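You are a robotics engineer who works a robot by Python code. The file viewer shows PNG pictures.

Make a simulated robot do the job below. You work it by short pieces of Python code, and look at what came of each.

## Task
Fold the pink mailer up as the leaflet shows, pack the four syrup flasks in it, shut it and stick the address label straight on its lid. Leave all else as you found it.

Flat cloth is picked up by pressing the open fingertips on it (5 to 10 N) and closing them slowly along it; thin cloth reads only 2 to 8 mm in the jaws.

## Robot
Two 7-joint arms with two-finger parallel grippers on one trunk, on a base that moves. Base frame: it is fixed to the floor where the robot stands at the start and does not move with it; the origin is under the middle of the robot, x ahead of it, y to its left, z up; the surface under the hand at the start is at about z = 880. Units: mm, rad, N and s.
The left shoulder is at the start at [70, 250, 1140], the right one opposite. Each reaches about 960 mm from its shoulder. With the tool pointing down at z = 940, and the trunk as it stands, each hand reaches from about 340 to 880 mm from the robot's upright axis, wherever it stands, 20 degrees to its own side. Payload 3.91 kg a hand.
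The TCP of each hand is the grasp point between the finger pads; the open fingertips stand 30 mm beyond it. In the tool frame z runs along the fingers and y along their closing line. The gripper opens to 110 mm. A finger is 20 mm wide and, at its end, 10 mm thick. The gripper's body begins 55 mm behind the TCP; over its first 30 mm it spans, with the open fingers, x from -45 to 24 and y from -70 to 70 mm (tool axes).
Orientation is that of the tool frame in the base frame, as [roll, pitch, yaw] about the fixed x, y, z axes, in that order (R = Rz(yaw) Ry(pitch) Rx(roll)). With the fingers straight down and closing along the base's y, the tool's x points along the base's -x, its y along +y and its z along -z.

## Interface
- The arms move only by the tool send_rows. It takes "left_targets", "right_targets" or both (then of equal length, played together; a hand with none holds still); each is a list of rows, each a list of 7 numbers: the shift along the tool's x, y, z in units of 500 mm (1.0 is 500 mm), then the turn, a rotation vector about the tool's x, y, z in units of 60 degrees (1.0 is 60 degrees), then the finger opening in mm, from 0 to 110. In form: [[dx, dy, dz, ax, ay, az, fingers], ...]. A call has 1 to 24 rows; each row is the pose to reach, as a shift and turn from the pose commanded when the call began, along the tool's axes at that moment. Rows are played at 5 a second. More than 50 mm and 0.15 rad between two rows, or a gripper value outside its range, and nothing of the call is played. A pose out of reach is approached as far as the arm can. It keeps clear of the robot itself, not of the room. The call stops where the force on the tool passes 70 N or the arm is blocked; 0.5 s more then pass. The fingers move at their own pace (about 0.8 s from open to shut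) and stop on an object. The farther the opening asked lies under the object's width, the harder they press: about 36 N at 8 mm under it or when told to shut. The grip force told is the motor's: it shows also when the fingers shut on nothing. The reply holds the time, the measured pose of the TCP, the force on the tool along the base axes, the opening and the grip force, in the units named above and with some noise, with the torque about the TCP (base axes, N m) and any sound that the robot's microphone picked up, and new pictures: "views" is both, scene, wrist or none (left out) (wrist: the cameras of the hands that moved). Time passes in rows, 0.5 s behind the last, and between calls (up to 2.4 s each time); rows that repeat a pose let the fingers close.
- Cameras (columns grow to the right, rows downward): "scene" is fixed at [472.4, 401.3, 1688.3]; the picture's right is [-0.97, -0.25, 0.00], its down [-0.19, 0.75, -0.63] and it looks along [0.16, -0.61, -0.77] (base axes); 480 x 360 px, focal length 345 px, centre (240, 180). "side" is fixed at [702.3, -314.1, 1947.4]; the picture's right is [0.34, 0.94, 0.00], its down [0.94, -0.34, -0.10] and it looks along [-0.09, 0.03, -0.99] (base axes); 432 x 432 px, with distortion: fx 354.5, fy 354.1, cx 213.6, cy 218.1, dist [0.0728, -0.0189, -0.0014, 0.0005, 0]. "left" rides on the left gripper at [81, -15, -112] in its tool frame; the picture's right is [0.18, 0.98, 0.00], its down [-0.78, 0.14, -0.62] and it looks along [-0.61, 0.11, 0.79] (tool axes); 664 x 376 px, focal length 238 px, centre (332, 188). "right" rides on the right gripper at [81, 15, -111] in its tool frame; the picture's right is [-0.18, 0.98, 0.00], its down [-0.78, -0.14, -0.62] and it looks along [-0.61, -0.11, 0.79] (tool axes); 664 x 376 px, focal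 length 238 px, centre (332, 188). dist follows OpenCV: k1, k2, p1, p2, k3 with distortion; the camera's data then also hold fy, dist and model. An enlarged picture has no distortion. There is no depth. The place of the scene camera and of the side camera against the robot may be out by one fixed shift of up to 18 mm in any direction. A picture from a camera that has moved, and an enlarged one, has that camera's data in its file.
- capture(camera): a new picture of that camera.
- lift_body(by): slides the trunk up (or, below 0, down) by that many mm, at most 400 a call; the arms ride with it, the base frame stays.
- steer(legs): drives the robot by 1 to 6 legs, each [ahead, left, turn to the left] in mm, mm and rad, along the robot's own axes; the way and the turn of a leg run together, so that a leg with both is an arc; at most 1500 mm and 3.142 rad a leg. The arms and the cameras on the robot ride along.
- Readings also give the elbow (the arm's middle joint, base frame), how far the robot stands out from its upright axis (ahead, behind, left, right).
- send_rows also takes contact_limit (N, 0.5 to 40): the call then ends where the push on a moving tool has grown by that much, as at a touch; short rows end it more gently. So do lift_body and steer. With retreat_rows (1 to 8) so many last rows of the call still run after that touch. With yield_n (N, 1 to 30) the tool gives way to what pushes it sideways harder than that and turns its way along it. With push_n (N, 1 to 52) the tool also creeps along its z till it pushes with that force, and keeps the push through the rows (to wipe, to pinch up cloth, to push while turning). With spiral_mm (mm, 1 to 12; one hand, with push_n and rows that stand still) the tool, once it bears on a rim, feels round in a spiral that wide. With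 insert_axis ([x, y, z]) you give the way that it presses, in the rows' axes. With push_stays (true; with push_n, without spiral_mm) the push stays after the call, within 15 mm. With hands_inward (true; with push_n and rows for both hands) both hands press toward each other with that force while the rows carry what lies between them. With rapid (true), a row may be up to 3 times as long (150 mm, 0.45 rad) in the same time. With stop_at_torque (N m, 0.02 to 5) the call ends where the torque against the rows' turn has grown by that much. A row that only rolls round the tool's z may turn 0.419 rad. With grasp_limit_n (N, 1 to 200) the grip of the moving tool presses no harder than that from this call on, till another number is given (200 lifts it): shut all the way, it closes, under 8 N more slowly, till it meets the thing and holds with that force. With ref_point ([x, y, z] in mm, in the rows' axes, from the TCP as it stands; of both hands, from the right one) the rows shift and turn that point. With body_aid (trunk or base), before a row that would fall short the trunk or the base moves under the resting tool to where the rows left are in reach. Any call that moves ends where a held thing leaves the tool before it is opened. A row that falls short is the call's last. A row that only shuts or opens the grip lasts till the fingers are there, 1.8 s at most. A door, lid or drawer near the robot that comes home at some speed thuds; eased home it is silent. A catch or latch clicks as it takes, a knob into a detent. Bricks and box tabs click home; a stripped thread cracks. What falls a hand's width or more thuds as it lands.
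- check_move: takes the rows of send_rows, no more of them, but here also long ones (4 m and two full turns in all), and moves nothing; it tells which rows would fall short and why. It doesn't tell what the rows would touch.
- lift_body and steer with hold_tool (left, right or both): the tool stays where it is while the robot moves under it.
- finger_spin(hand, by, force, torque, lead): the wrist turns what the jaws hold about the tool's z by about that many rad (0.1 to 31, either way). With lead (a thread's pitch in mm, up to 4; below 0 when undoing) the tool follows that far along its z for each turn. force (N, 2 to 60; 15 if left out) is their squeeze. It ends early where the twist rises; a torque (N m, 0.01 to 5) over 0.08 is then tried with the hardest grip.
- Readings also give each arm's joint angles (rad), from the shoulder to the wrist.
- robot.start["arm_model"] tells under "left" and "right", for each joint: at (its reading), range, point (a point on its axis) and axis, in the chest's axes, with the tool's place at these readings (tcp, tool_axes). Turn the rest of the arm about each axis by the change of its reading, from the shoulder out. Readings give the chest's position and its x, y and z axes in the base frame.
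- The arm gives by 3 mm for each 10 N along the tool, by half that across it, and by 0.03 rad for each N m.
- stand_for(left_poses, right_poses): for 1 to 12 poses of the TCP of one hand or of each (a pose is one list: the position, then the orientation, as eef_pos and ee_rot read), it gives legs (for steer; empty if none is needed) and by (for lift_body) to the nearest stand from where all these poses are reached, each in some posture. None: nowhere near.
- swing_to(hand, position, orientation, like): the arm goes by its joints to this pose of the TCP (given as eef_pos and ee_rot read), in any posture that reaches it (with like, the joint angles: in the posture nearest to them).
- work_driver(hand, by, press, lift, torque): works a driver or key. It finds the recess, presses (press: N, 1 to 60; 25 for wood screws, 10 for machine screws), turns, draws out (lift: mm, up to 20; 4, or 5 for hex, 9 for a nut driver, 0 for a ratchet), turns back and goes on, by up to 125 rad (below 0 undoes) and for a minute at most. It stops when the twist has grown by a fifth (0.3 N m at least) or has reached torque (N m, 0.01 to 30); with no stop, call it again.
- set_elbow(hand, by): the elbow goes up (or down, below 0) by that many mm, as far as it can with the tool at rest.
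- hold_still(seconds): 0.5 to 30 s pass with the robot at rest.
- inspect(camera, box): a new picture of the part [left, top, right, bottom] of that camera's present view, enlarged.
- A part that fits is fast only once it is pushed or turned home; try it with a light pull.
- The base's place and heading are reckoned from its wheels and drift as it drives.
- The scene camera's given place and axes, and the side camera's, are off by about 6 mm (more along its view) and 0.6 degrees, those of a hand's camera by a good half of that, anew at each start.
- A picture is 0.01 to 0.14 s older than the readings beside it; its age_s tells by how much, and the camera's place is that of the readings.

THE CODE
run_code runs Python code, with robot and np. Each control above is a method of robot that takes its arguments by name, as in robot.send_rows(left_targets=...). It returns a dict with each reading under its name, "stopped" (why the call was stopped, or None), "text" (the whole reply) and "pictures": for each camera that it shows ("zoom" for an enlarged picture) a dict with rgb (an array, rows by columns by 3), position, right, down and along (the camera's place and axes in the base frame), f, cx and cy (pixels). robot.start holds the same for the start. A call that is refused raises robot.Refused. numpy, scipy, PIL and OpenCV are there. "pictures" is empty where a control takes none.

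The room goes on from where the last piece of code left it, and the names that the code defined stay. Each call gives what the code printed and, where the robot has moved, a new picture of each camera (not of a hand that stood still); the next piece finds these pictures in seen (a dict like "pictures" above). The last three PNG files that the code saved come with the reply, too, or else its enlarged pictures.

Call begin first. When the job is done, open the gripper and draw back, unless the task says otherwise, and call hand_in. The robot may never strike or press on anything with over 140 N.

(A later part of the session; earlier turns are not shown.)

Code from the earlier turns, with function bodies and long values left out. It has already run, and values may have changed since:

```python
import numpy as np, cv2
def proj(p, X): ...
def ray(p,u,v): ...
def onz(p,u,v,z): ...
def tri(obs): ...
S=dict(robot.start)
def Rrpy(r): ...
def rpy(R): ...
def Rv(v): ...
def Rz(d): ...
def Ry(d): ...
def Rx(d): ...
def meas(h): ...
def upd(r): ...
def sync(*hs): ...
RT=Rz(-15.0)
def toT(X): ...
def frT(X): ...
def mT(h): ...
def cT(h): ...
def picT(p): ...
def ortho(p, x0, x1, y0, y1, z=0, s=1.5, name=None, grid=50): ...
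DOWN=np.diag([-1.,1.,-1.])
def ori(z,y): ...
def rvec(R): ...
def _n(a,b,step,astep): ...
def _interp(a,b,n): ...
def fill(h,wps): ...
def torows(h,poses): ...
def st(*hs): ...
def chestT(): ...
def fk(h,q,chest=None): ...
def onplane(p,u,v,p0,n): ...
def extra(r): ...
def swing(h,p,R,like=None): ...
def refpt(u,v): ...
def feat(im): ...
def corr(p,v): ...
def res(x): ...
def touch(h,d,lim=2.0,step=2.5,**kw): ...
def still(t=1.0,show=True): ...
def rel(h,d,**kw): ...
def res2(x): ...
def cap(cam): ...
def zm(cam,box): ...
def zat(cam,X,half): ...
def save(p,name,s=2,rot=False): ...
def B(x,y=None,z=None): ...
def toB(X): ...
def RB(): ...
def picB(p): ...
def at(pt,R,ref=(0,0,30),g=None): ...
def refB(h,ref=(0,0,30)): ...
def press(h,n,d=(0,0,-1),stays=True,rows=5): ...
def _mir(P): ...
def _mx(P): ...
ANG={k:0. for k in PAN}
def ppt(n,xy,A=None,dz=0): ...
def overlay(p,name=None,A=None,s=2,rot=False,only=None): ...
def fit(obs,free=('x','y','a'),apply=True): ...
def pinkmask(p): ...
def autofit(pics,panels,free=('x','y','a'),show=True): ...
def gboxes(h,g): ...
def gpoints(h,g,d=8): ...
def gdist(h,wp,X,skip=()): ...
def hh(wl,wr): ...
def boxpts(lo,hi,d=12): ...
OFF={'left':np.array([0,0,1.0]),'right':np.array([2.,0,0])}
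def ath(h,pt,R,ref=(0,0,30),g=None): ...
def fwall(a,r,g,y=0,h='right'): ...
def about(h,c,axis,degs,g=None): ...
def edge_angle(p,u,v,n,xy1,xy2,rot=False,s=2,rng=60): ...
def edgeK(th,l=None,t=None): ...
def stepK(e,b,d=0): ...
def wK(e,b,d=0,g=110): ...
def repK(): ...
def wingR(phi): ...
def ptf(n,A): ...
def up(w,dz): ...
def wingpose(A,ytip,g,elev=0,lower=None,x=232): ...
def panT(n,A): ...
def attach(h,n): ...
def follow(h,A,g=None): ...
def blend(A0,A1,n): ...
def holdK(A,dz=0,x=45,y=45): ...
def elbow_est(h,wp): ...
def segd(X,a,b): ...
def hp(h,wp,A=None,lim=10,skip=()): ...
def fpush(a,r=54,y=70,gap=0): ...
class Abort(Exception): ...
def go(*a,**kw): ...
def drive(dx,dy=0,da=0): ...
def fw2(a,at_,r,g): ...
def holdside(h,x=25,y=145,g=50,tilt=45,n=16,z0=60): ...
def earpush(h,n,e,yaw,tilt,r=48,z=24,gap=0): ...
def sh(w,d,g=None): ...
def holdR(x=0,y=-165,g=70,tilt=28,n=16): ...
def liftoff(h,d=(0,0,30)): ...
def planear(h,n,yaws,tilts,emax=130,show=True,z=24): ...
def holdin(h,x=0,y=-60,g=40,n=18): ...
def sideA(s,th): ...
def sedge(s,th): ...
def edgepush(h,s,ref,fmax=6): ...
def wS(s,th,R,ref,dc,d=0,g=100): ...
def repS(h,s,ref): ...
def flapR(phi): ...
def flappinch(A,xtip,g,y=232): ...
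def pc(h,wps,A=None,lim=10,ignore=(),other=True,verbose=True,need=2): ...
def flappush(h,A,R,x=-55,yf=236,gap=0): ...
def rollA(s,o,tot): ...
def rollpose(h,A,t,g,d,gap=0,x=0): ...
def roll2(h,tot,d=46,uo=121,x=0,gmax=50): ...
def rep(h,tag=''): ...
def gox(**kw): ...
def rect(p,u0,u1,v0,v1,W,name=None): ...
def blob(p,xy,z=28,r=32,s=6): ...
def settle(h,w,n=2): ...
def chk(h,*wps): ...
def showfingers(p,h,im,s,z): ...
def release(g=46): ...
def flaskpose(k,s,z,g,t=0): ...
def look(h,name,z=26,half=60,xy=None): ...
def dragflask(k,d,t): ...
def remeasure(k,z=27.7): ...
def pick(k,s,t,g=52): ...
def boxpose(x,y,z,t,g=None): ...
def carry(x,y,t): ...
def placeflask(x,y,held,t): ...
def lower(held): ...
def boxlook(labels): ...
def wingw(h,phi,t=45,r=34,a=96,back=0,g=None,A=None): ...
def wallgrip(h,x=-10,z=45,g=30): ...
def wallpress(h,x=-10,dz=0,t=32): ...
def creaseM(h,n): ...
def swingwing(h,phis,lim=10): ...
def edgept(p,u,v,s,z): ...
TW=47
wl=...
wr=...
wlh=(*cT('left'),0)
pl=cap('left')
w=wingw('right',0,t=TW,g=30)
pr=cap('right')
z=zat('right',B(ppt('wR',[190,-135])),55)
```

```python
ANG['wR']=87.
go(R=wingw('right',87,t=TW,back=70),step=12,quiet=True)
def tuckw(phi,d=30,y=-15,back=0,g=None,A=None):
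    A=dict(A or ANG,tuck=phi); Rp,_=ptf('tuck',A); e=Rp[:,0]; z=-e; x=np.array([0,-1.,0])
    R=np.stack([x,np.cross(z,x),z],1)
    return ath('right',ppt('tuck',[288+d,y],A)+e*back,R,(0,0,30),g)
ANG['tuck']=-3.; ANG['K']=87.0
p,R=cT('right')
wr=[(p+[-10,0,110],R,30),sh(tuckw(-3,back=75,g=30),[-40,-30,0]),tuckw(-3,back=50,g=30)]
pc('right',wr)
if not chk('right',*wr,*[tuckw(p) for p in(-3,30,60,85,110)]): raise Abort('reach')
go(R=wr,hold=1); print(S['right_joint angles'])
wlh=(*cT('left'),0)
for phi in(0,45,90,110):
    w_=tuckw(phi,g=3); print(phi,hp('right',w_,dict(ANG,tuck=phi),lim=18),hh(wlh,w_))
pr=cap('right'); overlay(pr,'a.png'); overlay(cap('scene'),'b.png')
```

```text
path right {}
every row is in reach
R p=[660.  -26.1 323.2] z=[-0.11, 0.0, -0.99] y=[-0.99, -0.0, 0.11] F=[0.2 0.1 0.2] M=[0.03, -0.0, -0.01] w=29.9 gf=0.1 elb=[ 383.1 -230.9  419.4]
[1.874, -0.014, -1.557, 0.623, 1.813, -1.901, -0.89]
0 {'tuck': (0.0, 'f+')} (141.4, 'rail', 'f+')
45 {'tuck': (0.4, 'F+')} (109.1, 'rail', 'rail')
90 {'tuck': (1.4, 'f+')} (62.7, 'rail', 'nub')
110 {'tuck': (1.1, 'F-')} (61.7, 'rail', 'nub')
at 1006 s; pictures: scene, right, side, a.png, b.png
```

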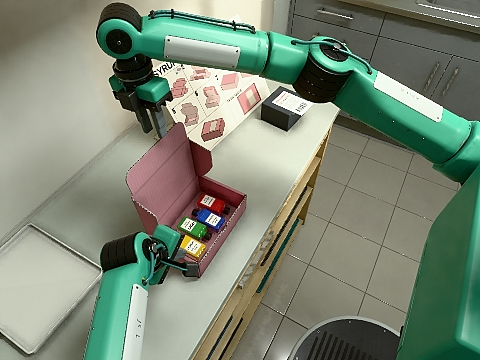

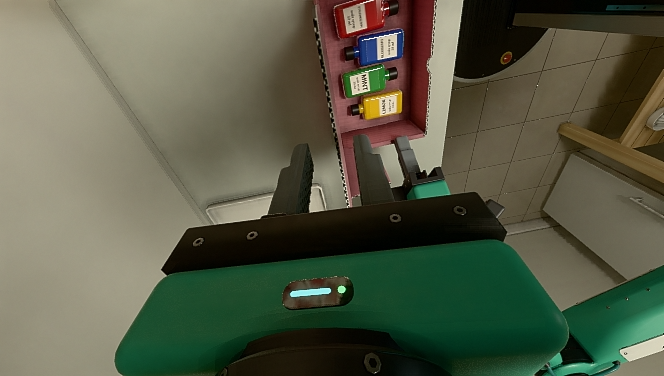

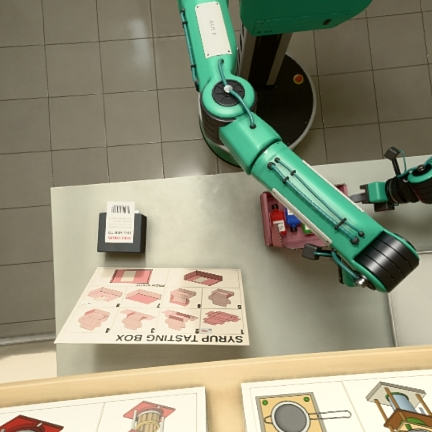

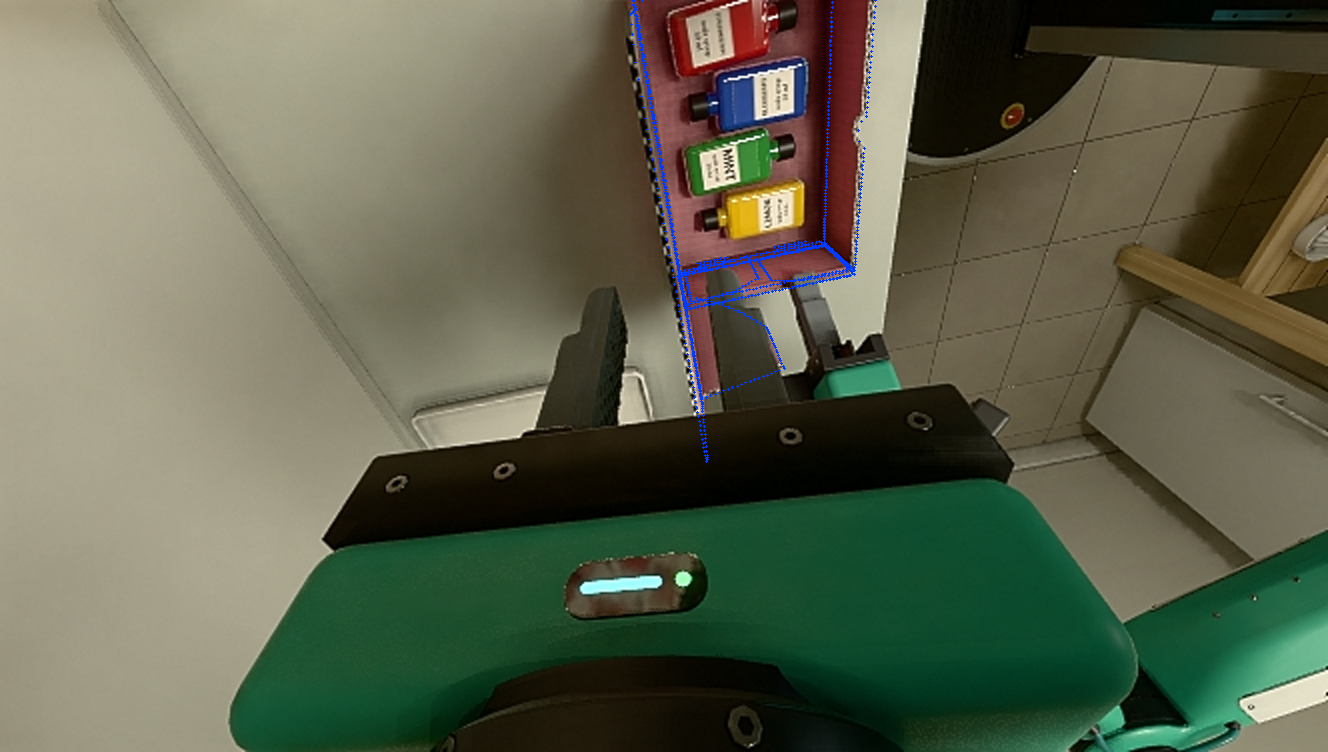

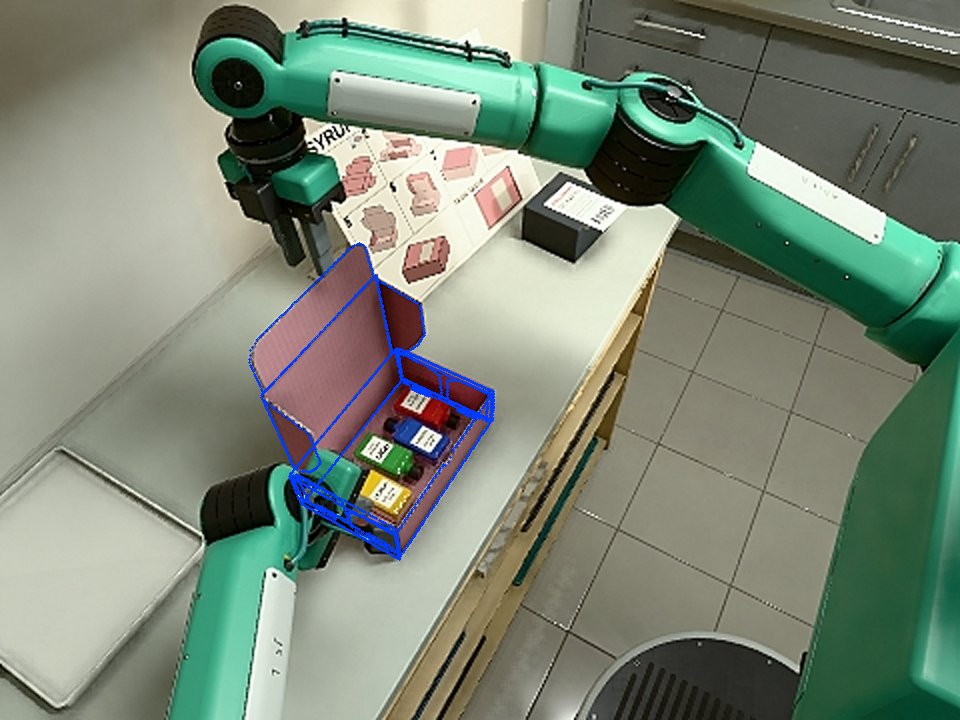

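```python
w=tuckw(-3,g=30); go(R=w,step=8,quiet=True,hold=1); print(settle('right',w)); rep('right')
gox(R=(None,None,0),hold=4,quiet=True,resync=0); st('right')
def swingtuck(phis,lim=10):
    for ph in phis:
        prev=ANG['tuck']; k=max(1,int(abs(ph-prev)/5))
        gox(R=[tuckw(prev+(ph-prev)*(i+1)/k) for i in range(k)],quiet=True,resync=0); ANG['tuck']=ph
        c=B(ppt('lid',[288,0])); F=RT.T@np.array(S['right_ft_force']); M=RT.T@np.array(S['right_moment'])
        print(ph,refB('right').round(1),F.round(1),round(float((M+np.cross((mT('right')[0]-c)/1000,F))[1]),3),np.round(S['left_ft_force'],1),S['right_grip_width'])
        if np.linalg.norm(F)>lim: raise Abort('force')
swingtuck([8,20,35,50,70,90])
overlay(cap('scene'),'b.png'); overlay(cap('left'),'a.png')
```

```text
[-0.8 -0.6  2. ]
 [ 89.3 -14.6 246.7] [ 0.  -0.5 -0.6] [-1.6  0.5 15.2] w 29.9 gf [0.1, [0.19, -0.15, 0.62]]
R p=[651.6 -25.8 276.3] z=[-0.11, 0.0, -0.99] y=[-0.99, -0.0, 0.11] F=[-0.1  0.2 -0.2] M=[-0.01, 0.02, 0.07] w=2.2 gf=35.7 elb=[ 387.1 -261.3  400.1]
8 [ 82.3 -13.3 246.2] [-1.3 -1.2  4. ] 0.145 [-1.   0.  15.2] 2.2
20 [ 74.7 -13.9 243.4] [-2.3 -1.   4.9] 0.204 [ 0.1  0.6 14.5] 2.2
35 [ 68.1 -13.7 241.7] [-2.3  1.   2.6] 0.269 [-1.2 -1.8 15.4] 2.2
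50 [ 63.  -13.4 236.1] [-2.   0.9 -0.2] 0.191 [-1.3 -0.9 15.3] 2.2
70 [ 58.3 -13.2 227.2] [-1.4 -1.1  0.2] 0.311 [-0.7  0.5 16.5] 2.2
90 [ 55.8 -12.7 217. ] [-0.9 -0.6  0. ] 0.391 [ 0.6  0.9 14.1] 2.2
at 1016 s; pictures: scene, right, side, b.png, a.png
```

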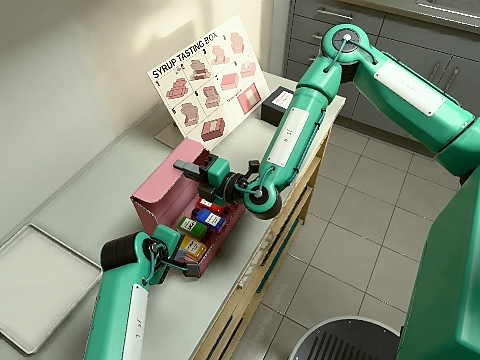

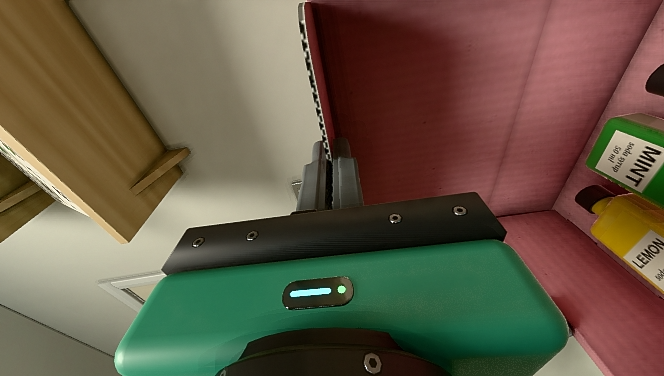

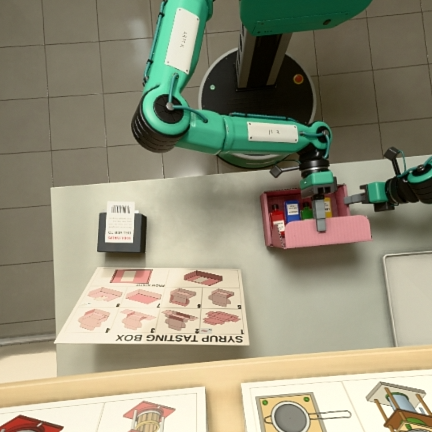

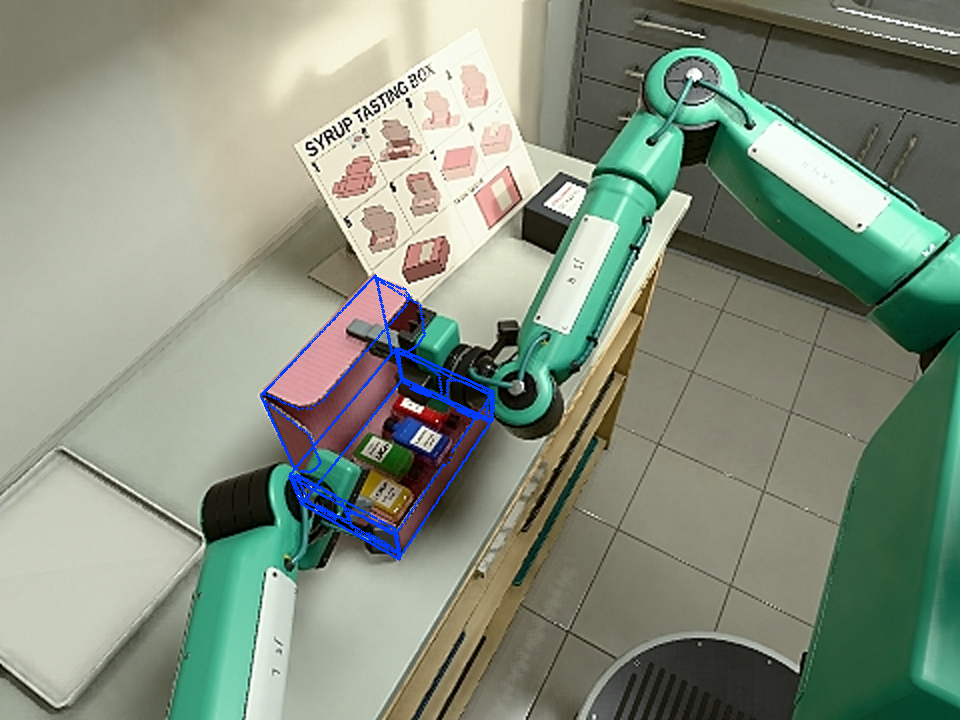

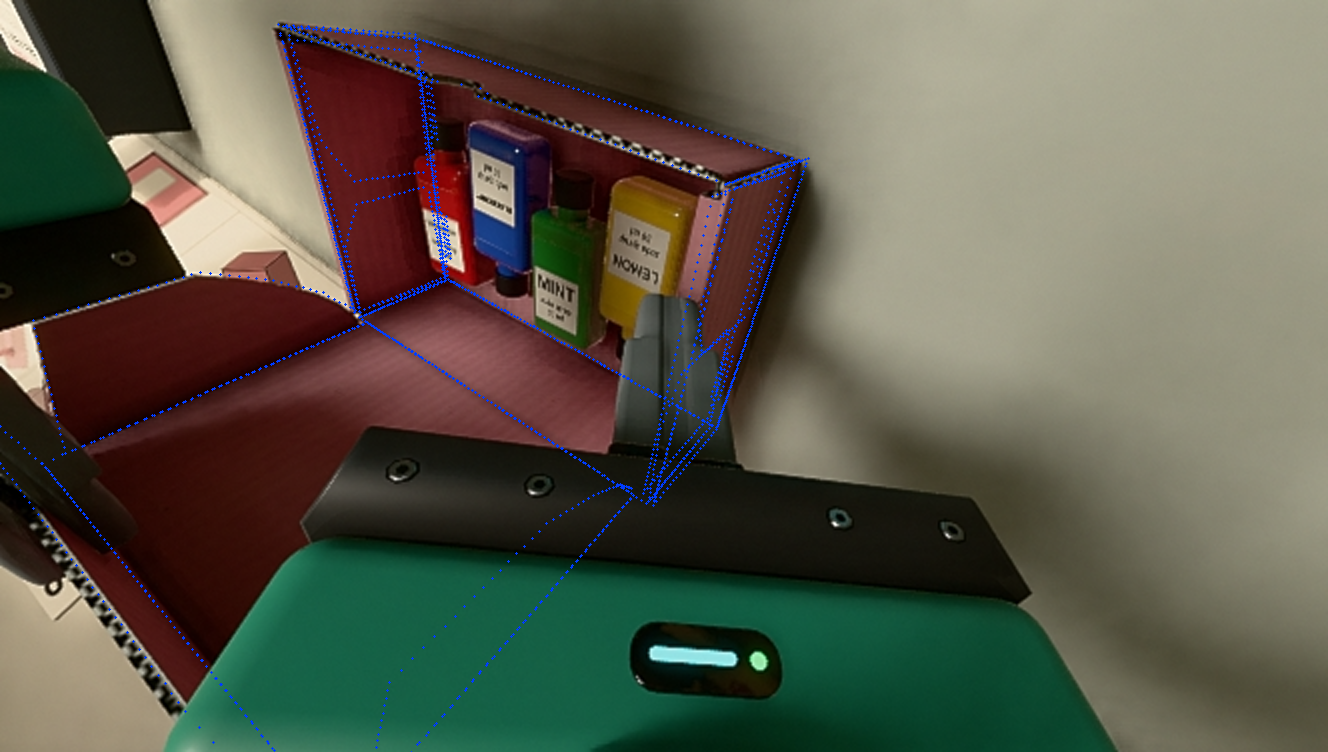

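```python
swingtuck([100,109,95,82,72])
gox(R=(None,None,34),hold=4,quiet=True); st('right')
pr=cap('right'); overlay(pr,'a.png')
go(R=tuckw(72,back=60),step=10,quiet=True); st('right')
ps=cap('scene'); pr=cap('right'); pl=cap('left'); pd=cap('side')
autofit([ps,pd],['tuck','lid'],free=('K','tuck'))
overlay(zat('scene',B([40,0,160]),150),'b.png'); overlay(pr,'c.png')
```

```text
100 [ 55.9 -12.9 210.9] [-1.5  1.3 -0.2] 0.488 [-0.3  0.8 15.1] 2.0
109 [ 57.7 -12.8 206.3] [-1.4 -0.7 -0.4] 0.437 [-0.6  0.9 17.2] 2.1
95 [ 57.  -13.7 213.6] [-1.2 -1.  -1. ] 0.261 [ 1.4  0.4 15.6] 2.1
82 [ 57.4 -12.9 220.1] [-0.7 -1.2 -0.5] 0.231 [ 1.6  1.  15.8] 2.1
72 [ 57.9 -13.9 227.2] [ 0.1 -0.2  0.2] 0.34 [ 1.1  0.5 15.8] 2.1
R p=[590.2 -26.9 237.1] z=[0.93, -0.0, -0.36] y=[-0.36, 0.0, -0.93] F=[-0.5 -1.2 -0.4] M=[-0.01, -0.01, 0.02] w=34.1 gf=0.1 elb=[ 369.2 -380.7  406.8]
R p=[534.3 -24.6 258.9] z=[0.93, -0.0, -0.36] y=[-0.36, 0.0, -0.93] F=[ 0.7  0.4 -0.2] M=[-0.01, -0.02, -0.02] w=34.1 gf=0.1 elb=[ 362.  -382.3  425.2]
{'K': 86.03, 'tuck': 71.35} inliers 0.38
at 1026 s; pictures: scene, right, side, a.png, b.png, c.png
```

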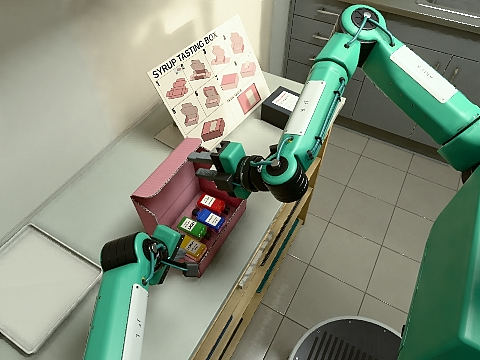

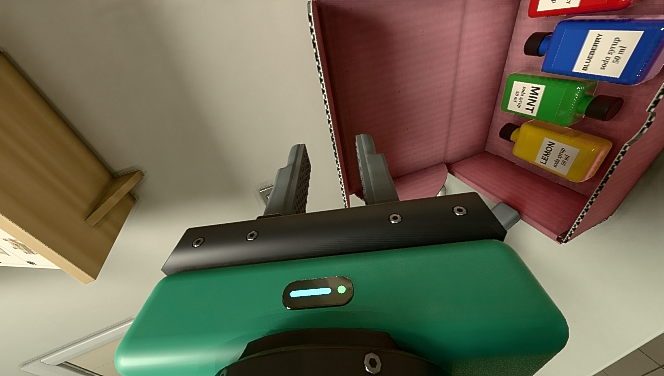

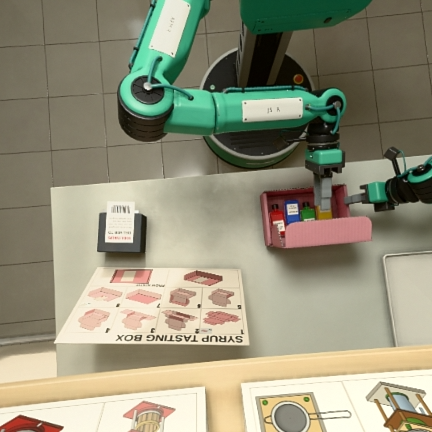

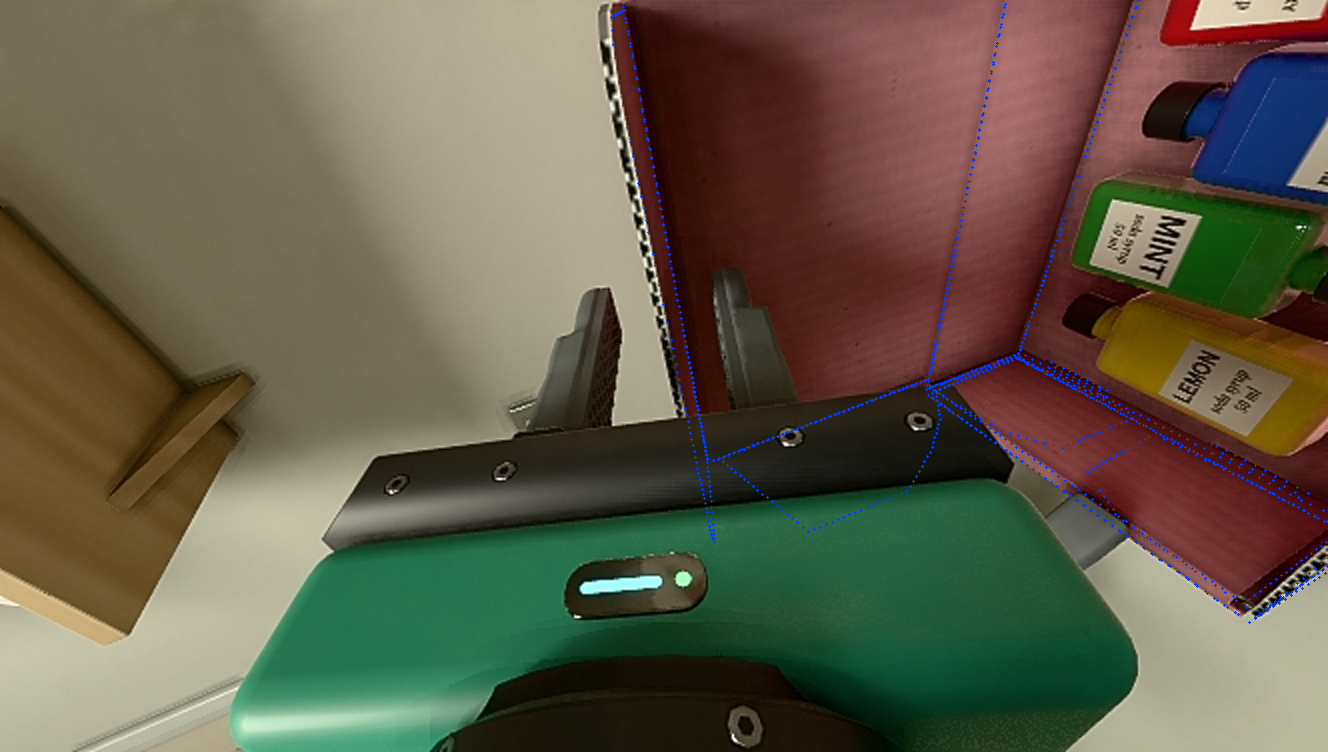

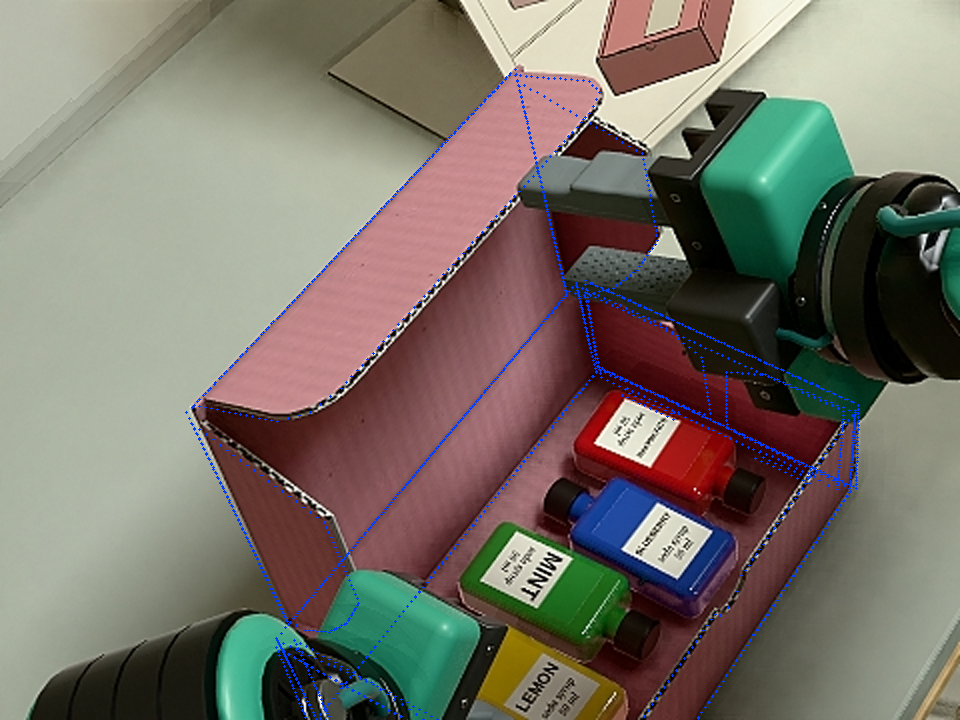

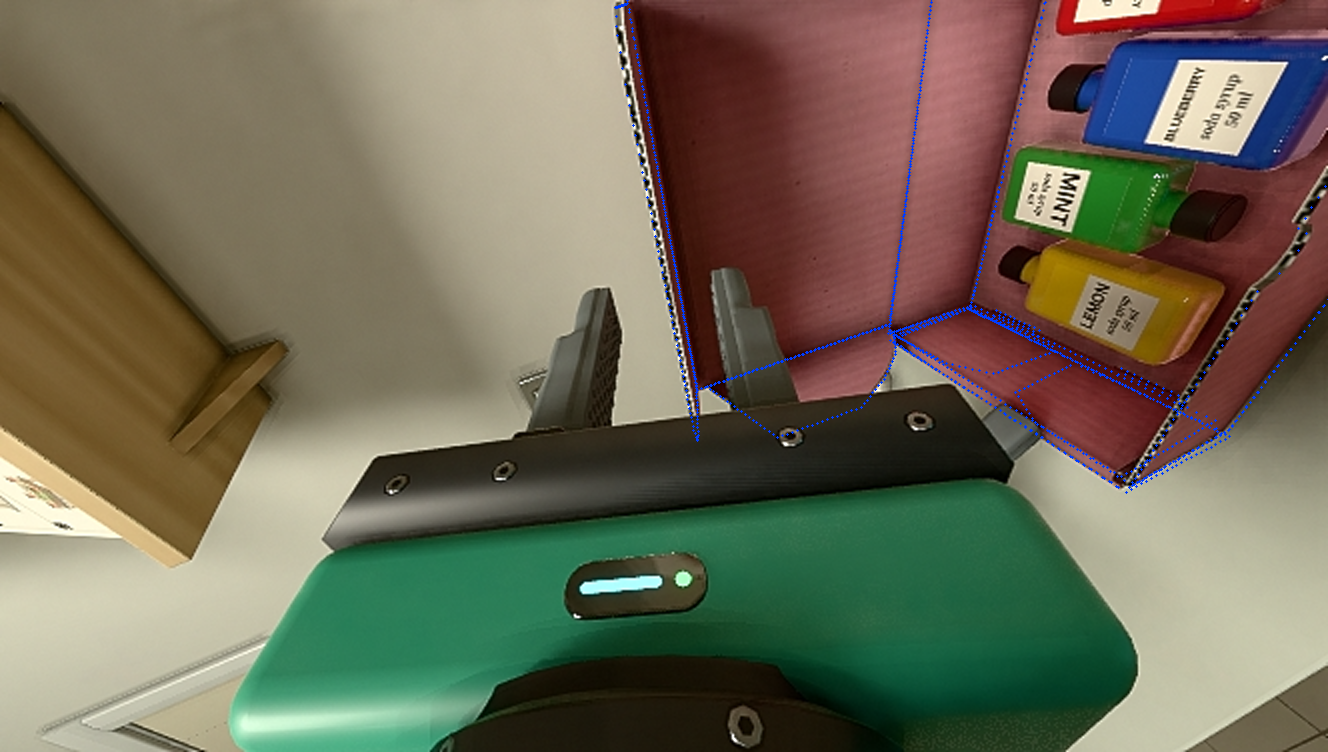

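```python
ANG['K']=86.8; ANG['tuck']=70.
def lidA(th,a,K=None):
    if K is None: K=np.interp(th,[-3,6],[86.8,89.5])
    return dict(ANG,K=K,lid=th+90-K,tuck=a)
def vtool(th,a,pitch,g=38,y=30,K=None,out=False):
    """pitch>0: fingers point down and toward the robot"""
    A=lidA(th,a,K); R=Ry(pitch)@Rz(90)@DOWN
    Rl,_=ptf('lid',A); Rt,_=ptf('tuck',A); c=ppt('lid',[288,y],A)
    n1=-Rl[:,2]; n2=-Rt[:,2]; u=R[:,1]          # u: toward the robot
    # tip centre P: (P-u g/2-c).n1=1.5 ; (P+u g/2-c).n2=1.5
    M=np.array([n1,n2,[0,1,0]]); b=np.array([1.5+g/2*u@n1,1.5-g/2*u@n2,0]); P=c+np.linalg.solve(M,b)
    if out: return round(float(-(P-u*g/2-c)@Rl[:,0]),1),round(float((P+u*g/2-c)@Rt[:,0]),1),ppt('tuck',[350.5,0],A)[[0,2]].round(1)
    return ath('right',P,R,(0,0,30),g)
def cornerpress(dz=0): return ath('left',[-65,114.5,71.5+dz],Rx(-28)@DOWN,(0,-20,30),40)
VP=[(-3,70,8),(-1,82,8),(2,95,8),(6,103,8),(14,104,6),(24,104,2),(34,104,-3),(44,105,-9),(52,107,-14),(58,108,-18),(63,108,-20),(67,108,-22),(71,108,-23)]
for th,a,pt in VP:
    A=lidA(th,a); w_=vtool(th,a,pt)
    print((th,a,pt),vtool(th,a,pt,out=True),hp('right',w_,A,lim=12),{k:v for k,v in hp('left',cornerpress(),A,lim=12).items() if k in('lid','tuck','wL')},hh(cornerpress(),w_))
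w0=vtool(*VP[0]); p,R=cT('right')
wr=[(p+[-20,0,70],R,38),(w0[0]+[-50,0,75],Ry(-15)@Rz(90)@DOWN,38),(w0[0]+[0,0,55],w0[1],38),(w0[0]+[2,0,15],w0[1],38)]
pc('right',wr); chk('right',*wr,*[vtool(*v) for v in VP])
```

```text
(-3, 70, 8) (-11.5, 39.2, array([ 28.2, 239.2])) {'tuck': (0.3, 'f+')} {} (122.0, 'body', 'f+')
(-1, 82, 8) (-2.0, 36.8, array([ 18.2, 224.8])) {'lid': (3.6, 'f-'), 'tuck': (1.6, 'f+')} {} (114.9, 'rail', 'f+')
(2, 95, 8) (8.2, 35.9, array([  9.2, 207.4])) {'lid': (3.2, 'f-'), 'tuck': (1.7, 'f+')} {} (105.8, 'rail', 'f+')
(6, 103, 8) (15.8, 36.0, array([  0.6, 194. ])) {'lid': (3.3, 'f-'), 'tuck': (1.6, 'f+')} {} (96.6, 'rail', 'f+')
(14, 104, 6) (20.0, 34.9, array([-15.5, 181.4])) {'lid': (3.1, 'f-'), 'tuck': (1.7, 'f+')} {} (84.6, 'rail', 'f+')
(24, 104, 2) (23.3, 33.3, array([-33.5, 164. ])) {'lid': (3.3, 'f-'), 'tuck': (0.6, 'f+')} {} (73.8, 'rail', 'f+')
(34, 104, -3) (25.8, 31.6, array([-48.2, 143.8])) {'lid': (3.0, 'f-'), 'tuck': (1.2, 'f+')} {} (69.9, 'rail', 'f+')
(44, 105, -9) (28.2, 30.3, array([-58.3, 120.7])) {'lid': (2.6, 'f-'), 'tuck': (1.1, 'f+')} {} (62.4, 'rail', 'nub')
(52, 107, -14) (30.5, 29.3, array([-62.1, 100.9])) {'lid': (3.0, 'f-'), 'tuck': (0.5, 'f+')} {'wL': (6.4, 'f-')} (52.3, 'rail', 'nub')
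(58, 108, -18) (31.8, 28.5, array([-63.5,  86.1])) {'lid': (2.3, 'f-'), 'tuck': (0.1, 'f+')} {'wL': (0.4, 'f-')} (45.3, 'rail', 'nub')
(63, 108, -20) (32.9, 27.2, array([-64.4,  74. ])) {'lid': (2.3, 'f-'), 'tuck': (1.0, 'f+')} {'tuck': (11.1, 'f-'), 'wL': (-0.4, 'f-')} (41.1, 'rail', 'nub')
(67, 108, -22) (33.5, 26.2, array([-64.4,  64.2])) {'lid': (2.6, 'f-'), 'tuck': (0.9, 'f+')} {'tuck': (6.7, 'f-'), 'wL': (-0.8, 'f-')} (37.8, 'rail', 'nub')
(71, 108, -23) (34.4, 24.7, array([-63.7,  54.5])) {'lid': (2.5, 'f-'), 'tuck': (0.3, 'f+')} {'tuck': (6.0, 'f-'), 'wL': (-0.0, 'f-')} (35.6, 'rail', 'nub')
path right {}
every row is in reach
at 1026 s; pictures: scene, side
```

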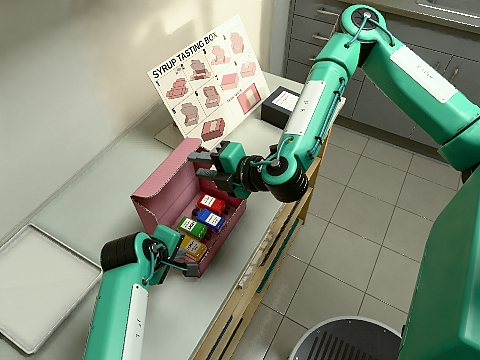

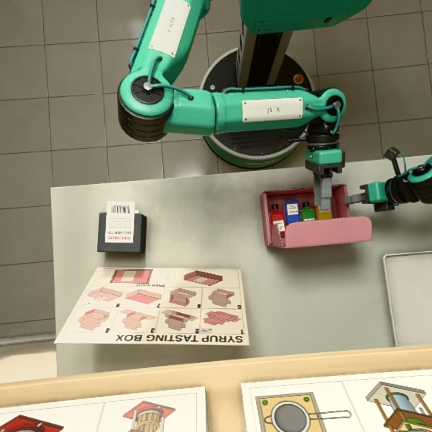

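```python
def cornerpress(dz=0): return ath('left',[-72.5,114.0,71.5+dz],Rx(-28)@DOWN,(0,-20,30),40)
print([{k:v for k,v in hp('left',cornerpress(),lidA(th,a),lim=12).items() if k in('lid','tuck','wL')} for th,a,pt in VP[-5:]])
go(R=wr[:3],hold=1)
liftoff('left',(0,5,30)); p,R=cT('left'); go(L=(p+[0,0,15],R,None),quiet=True)
wl=[cornerpress(35),cornerpress(8)]
pc('left',wl); go(L=wl,quiet=True,hold=2); settle('left',wl[-1])
touch('left',[0,0,-14],lim=2.5,quiet=True); press('left',16,rows=4); print(refB('left',(0,-20,30)).round(1))
go(R=wr[3],quiet=True,hold=1); settle('right',wr[3])
pl=cap('left'); pr=cap('right'); overlay(pl,'a.png'); overlay(pr,'b.png')
```

```text
[{'wL': (9.8, 'f-')}, {'wL': (5.4, 'f-')}, {'tuck': (10.7, 'f-'), 'wL': (5.7, 'f-')}, {'tuck': (6.2, 'f-'), 'wL': (6.3, 'f-')}, {'tuck': (5.5, 'f-'), 'wL': (6.1, 'f-')}]
R p=[633.8  21.6 315. ] z=[-0.14, -0.0, -0.99] y=[-0.99, -0.0, 0.14] F=[-0.4  0.4  0.1] M=[-0.01, 0.03, -0.02] w=38.3 gf=0.1 elb=[ 385.  -214.1  416.9]
path left {}
   > stopped in row 6 (left hand): the force on the tool changed by as much as was asked; the commanded pose now lies on the row's line, as far along as the tool got
L p=[488.7 135.4  85.7] z=[0.01, -0.49, -0.87] y=[0.0, 0.87, -0.49] F=[ 0.2  0.6 15.7] M=[-0.5, -0.11, 0.01] w=41.2 gf=3.4 elb=[277.9 531.  310.3]
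[-70.4 114.9  69.4]
at 1039 s; pictures: scene, right, left, side, a.png, b.png
```

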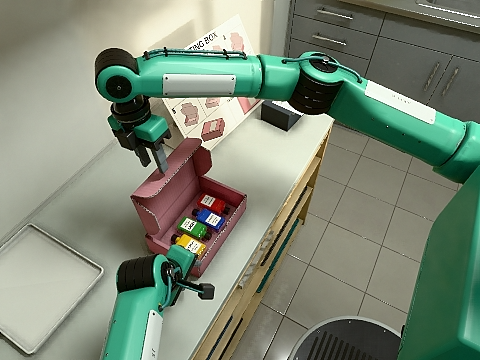

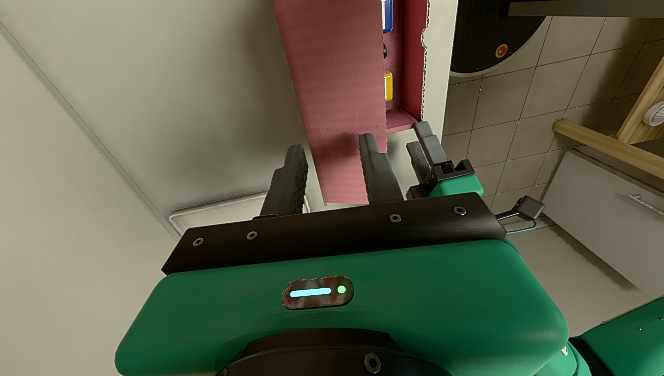

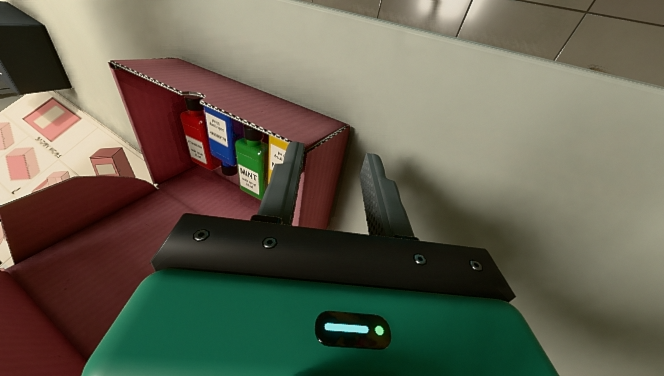

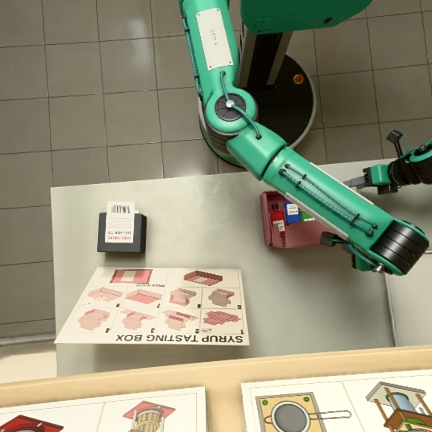

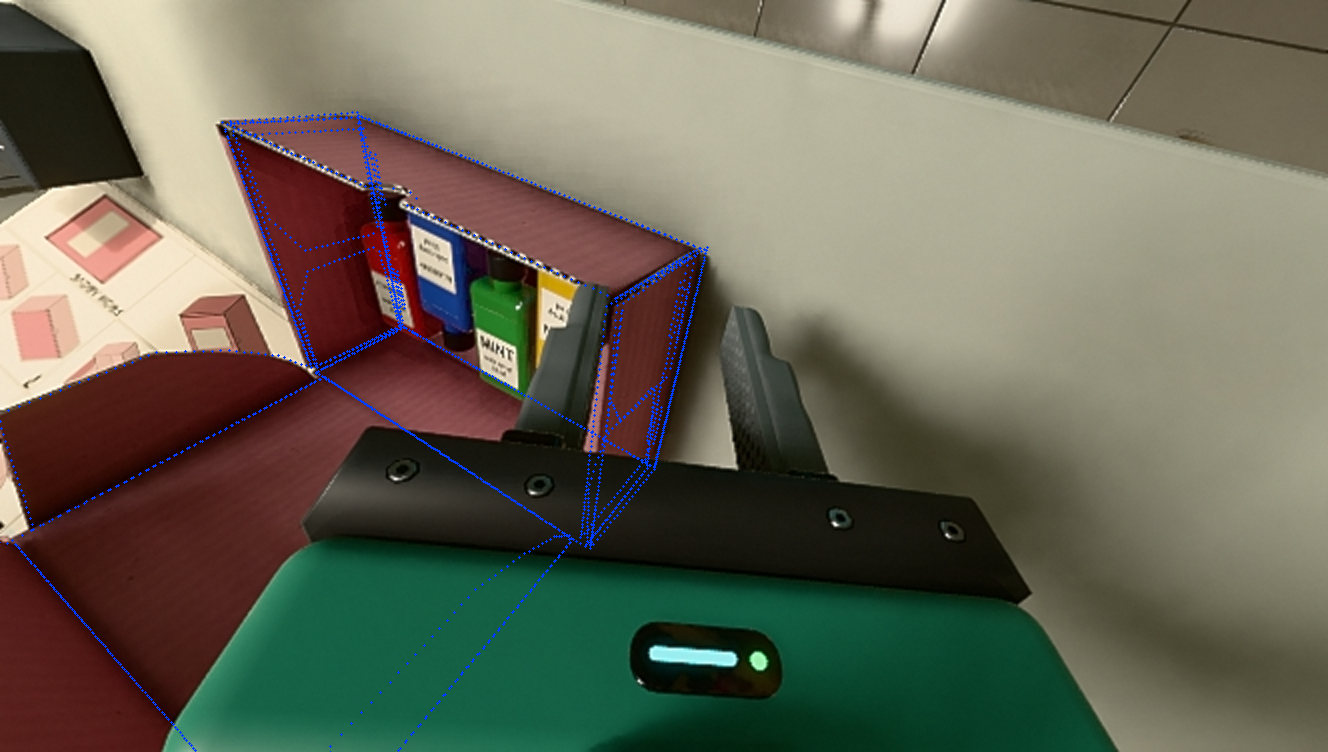

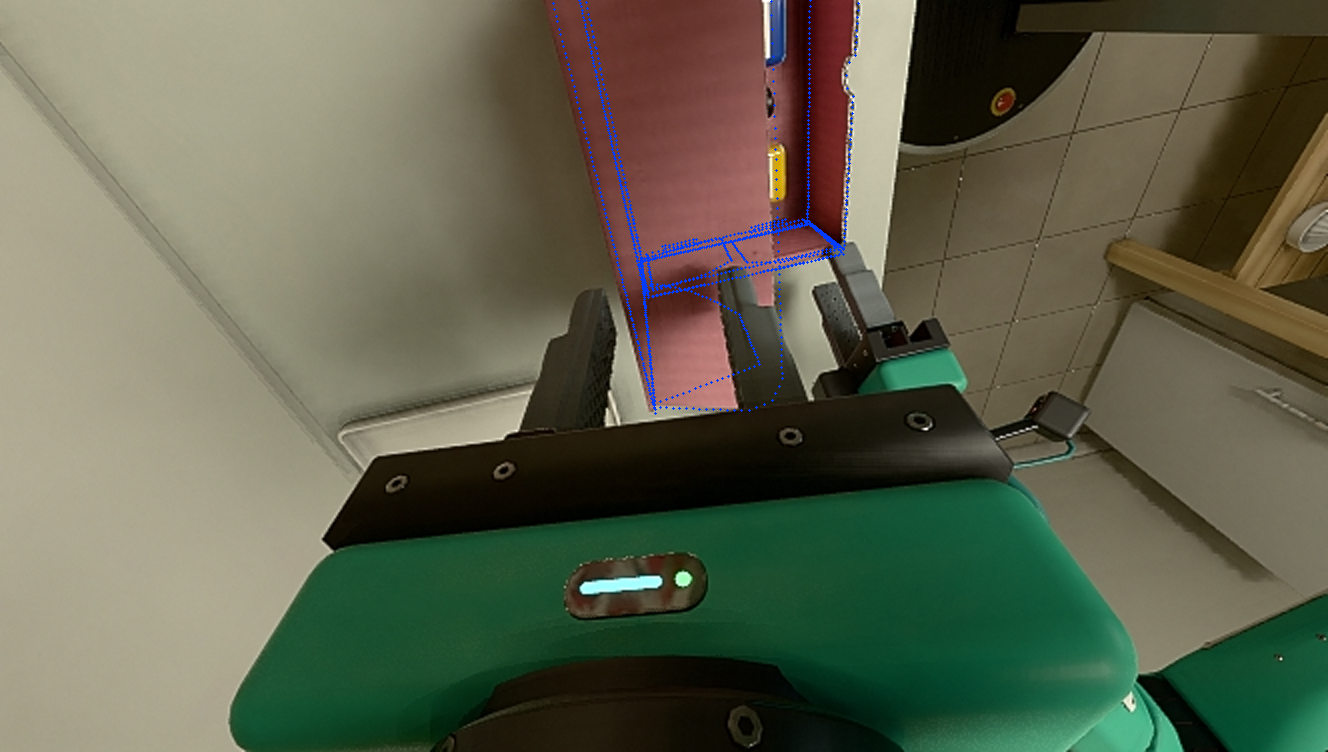

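```python
def closeto(seq,lim=11):
    for v in seq:
        w=vtool(*v[:3]); 
        if len(v)>3: w=sh(w,[v[3],0,0])
        gox(R=w,step=6,astep=.06,quiet=True,resync=0); F=RT.T@np.array(S['right_ft_force'])
        print(v,(mT('right')[0]-w[0]).round(1),F.round(1),(RT.T@np.array(S['left_ft_force'])).round(1),S['right_grip_width'])
        ANG.update(lidA(v[0],v[1]))
        if np.linalg.norm(F)>lim: raise Abort('force')
closeto([(-3,70,8,3),(-2,82,8,3),(-1,93,8,2),(4,101,8),(14,103,6),(24,103,2)])
overlay(cap('left'),'a.png'); overlay(cap('right'),'b.png'); overlay(zat('scene',B([20,0,120]),170),'c.png')
```

```text
(-3, 70, 8, 3) [0.1 0.1 0.4] [-0.  -0.2 -0.7] [ 0.3  1.5 16.2] 38.3
(-2, 82, 8, 3) [ 1.2 -0.3  2.5] [0.3 0.4 2. ] [ 0.2  1.3 15.7] 38.1
(-1, 93, 8, 2) [ 0.6 -0.3  1.5] [0.3 0.5 3. ] [ 0.   0.7 15.1] 38.1
(4, 101, 8) [-0.2 -0.6  0.3] [ 0.2 -0.   3.7] [ 0.1  1.4 15.7] 38.3
(14, 103, 6) [-0.8 -0.8  1.1] [-0.4 -1.7  4.4] [-0.   1.2 14.8] 38.8
(24, 103, 2) [-0.5 -1.3  1.6] [-1.   0.8  4.5] [-0.3  0.6 14.5] 38.8
at 1045 s; pictures: scene, right, side, a.png, b.png, c.png
```

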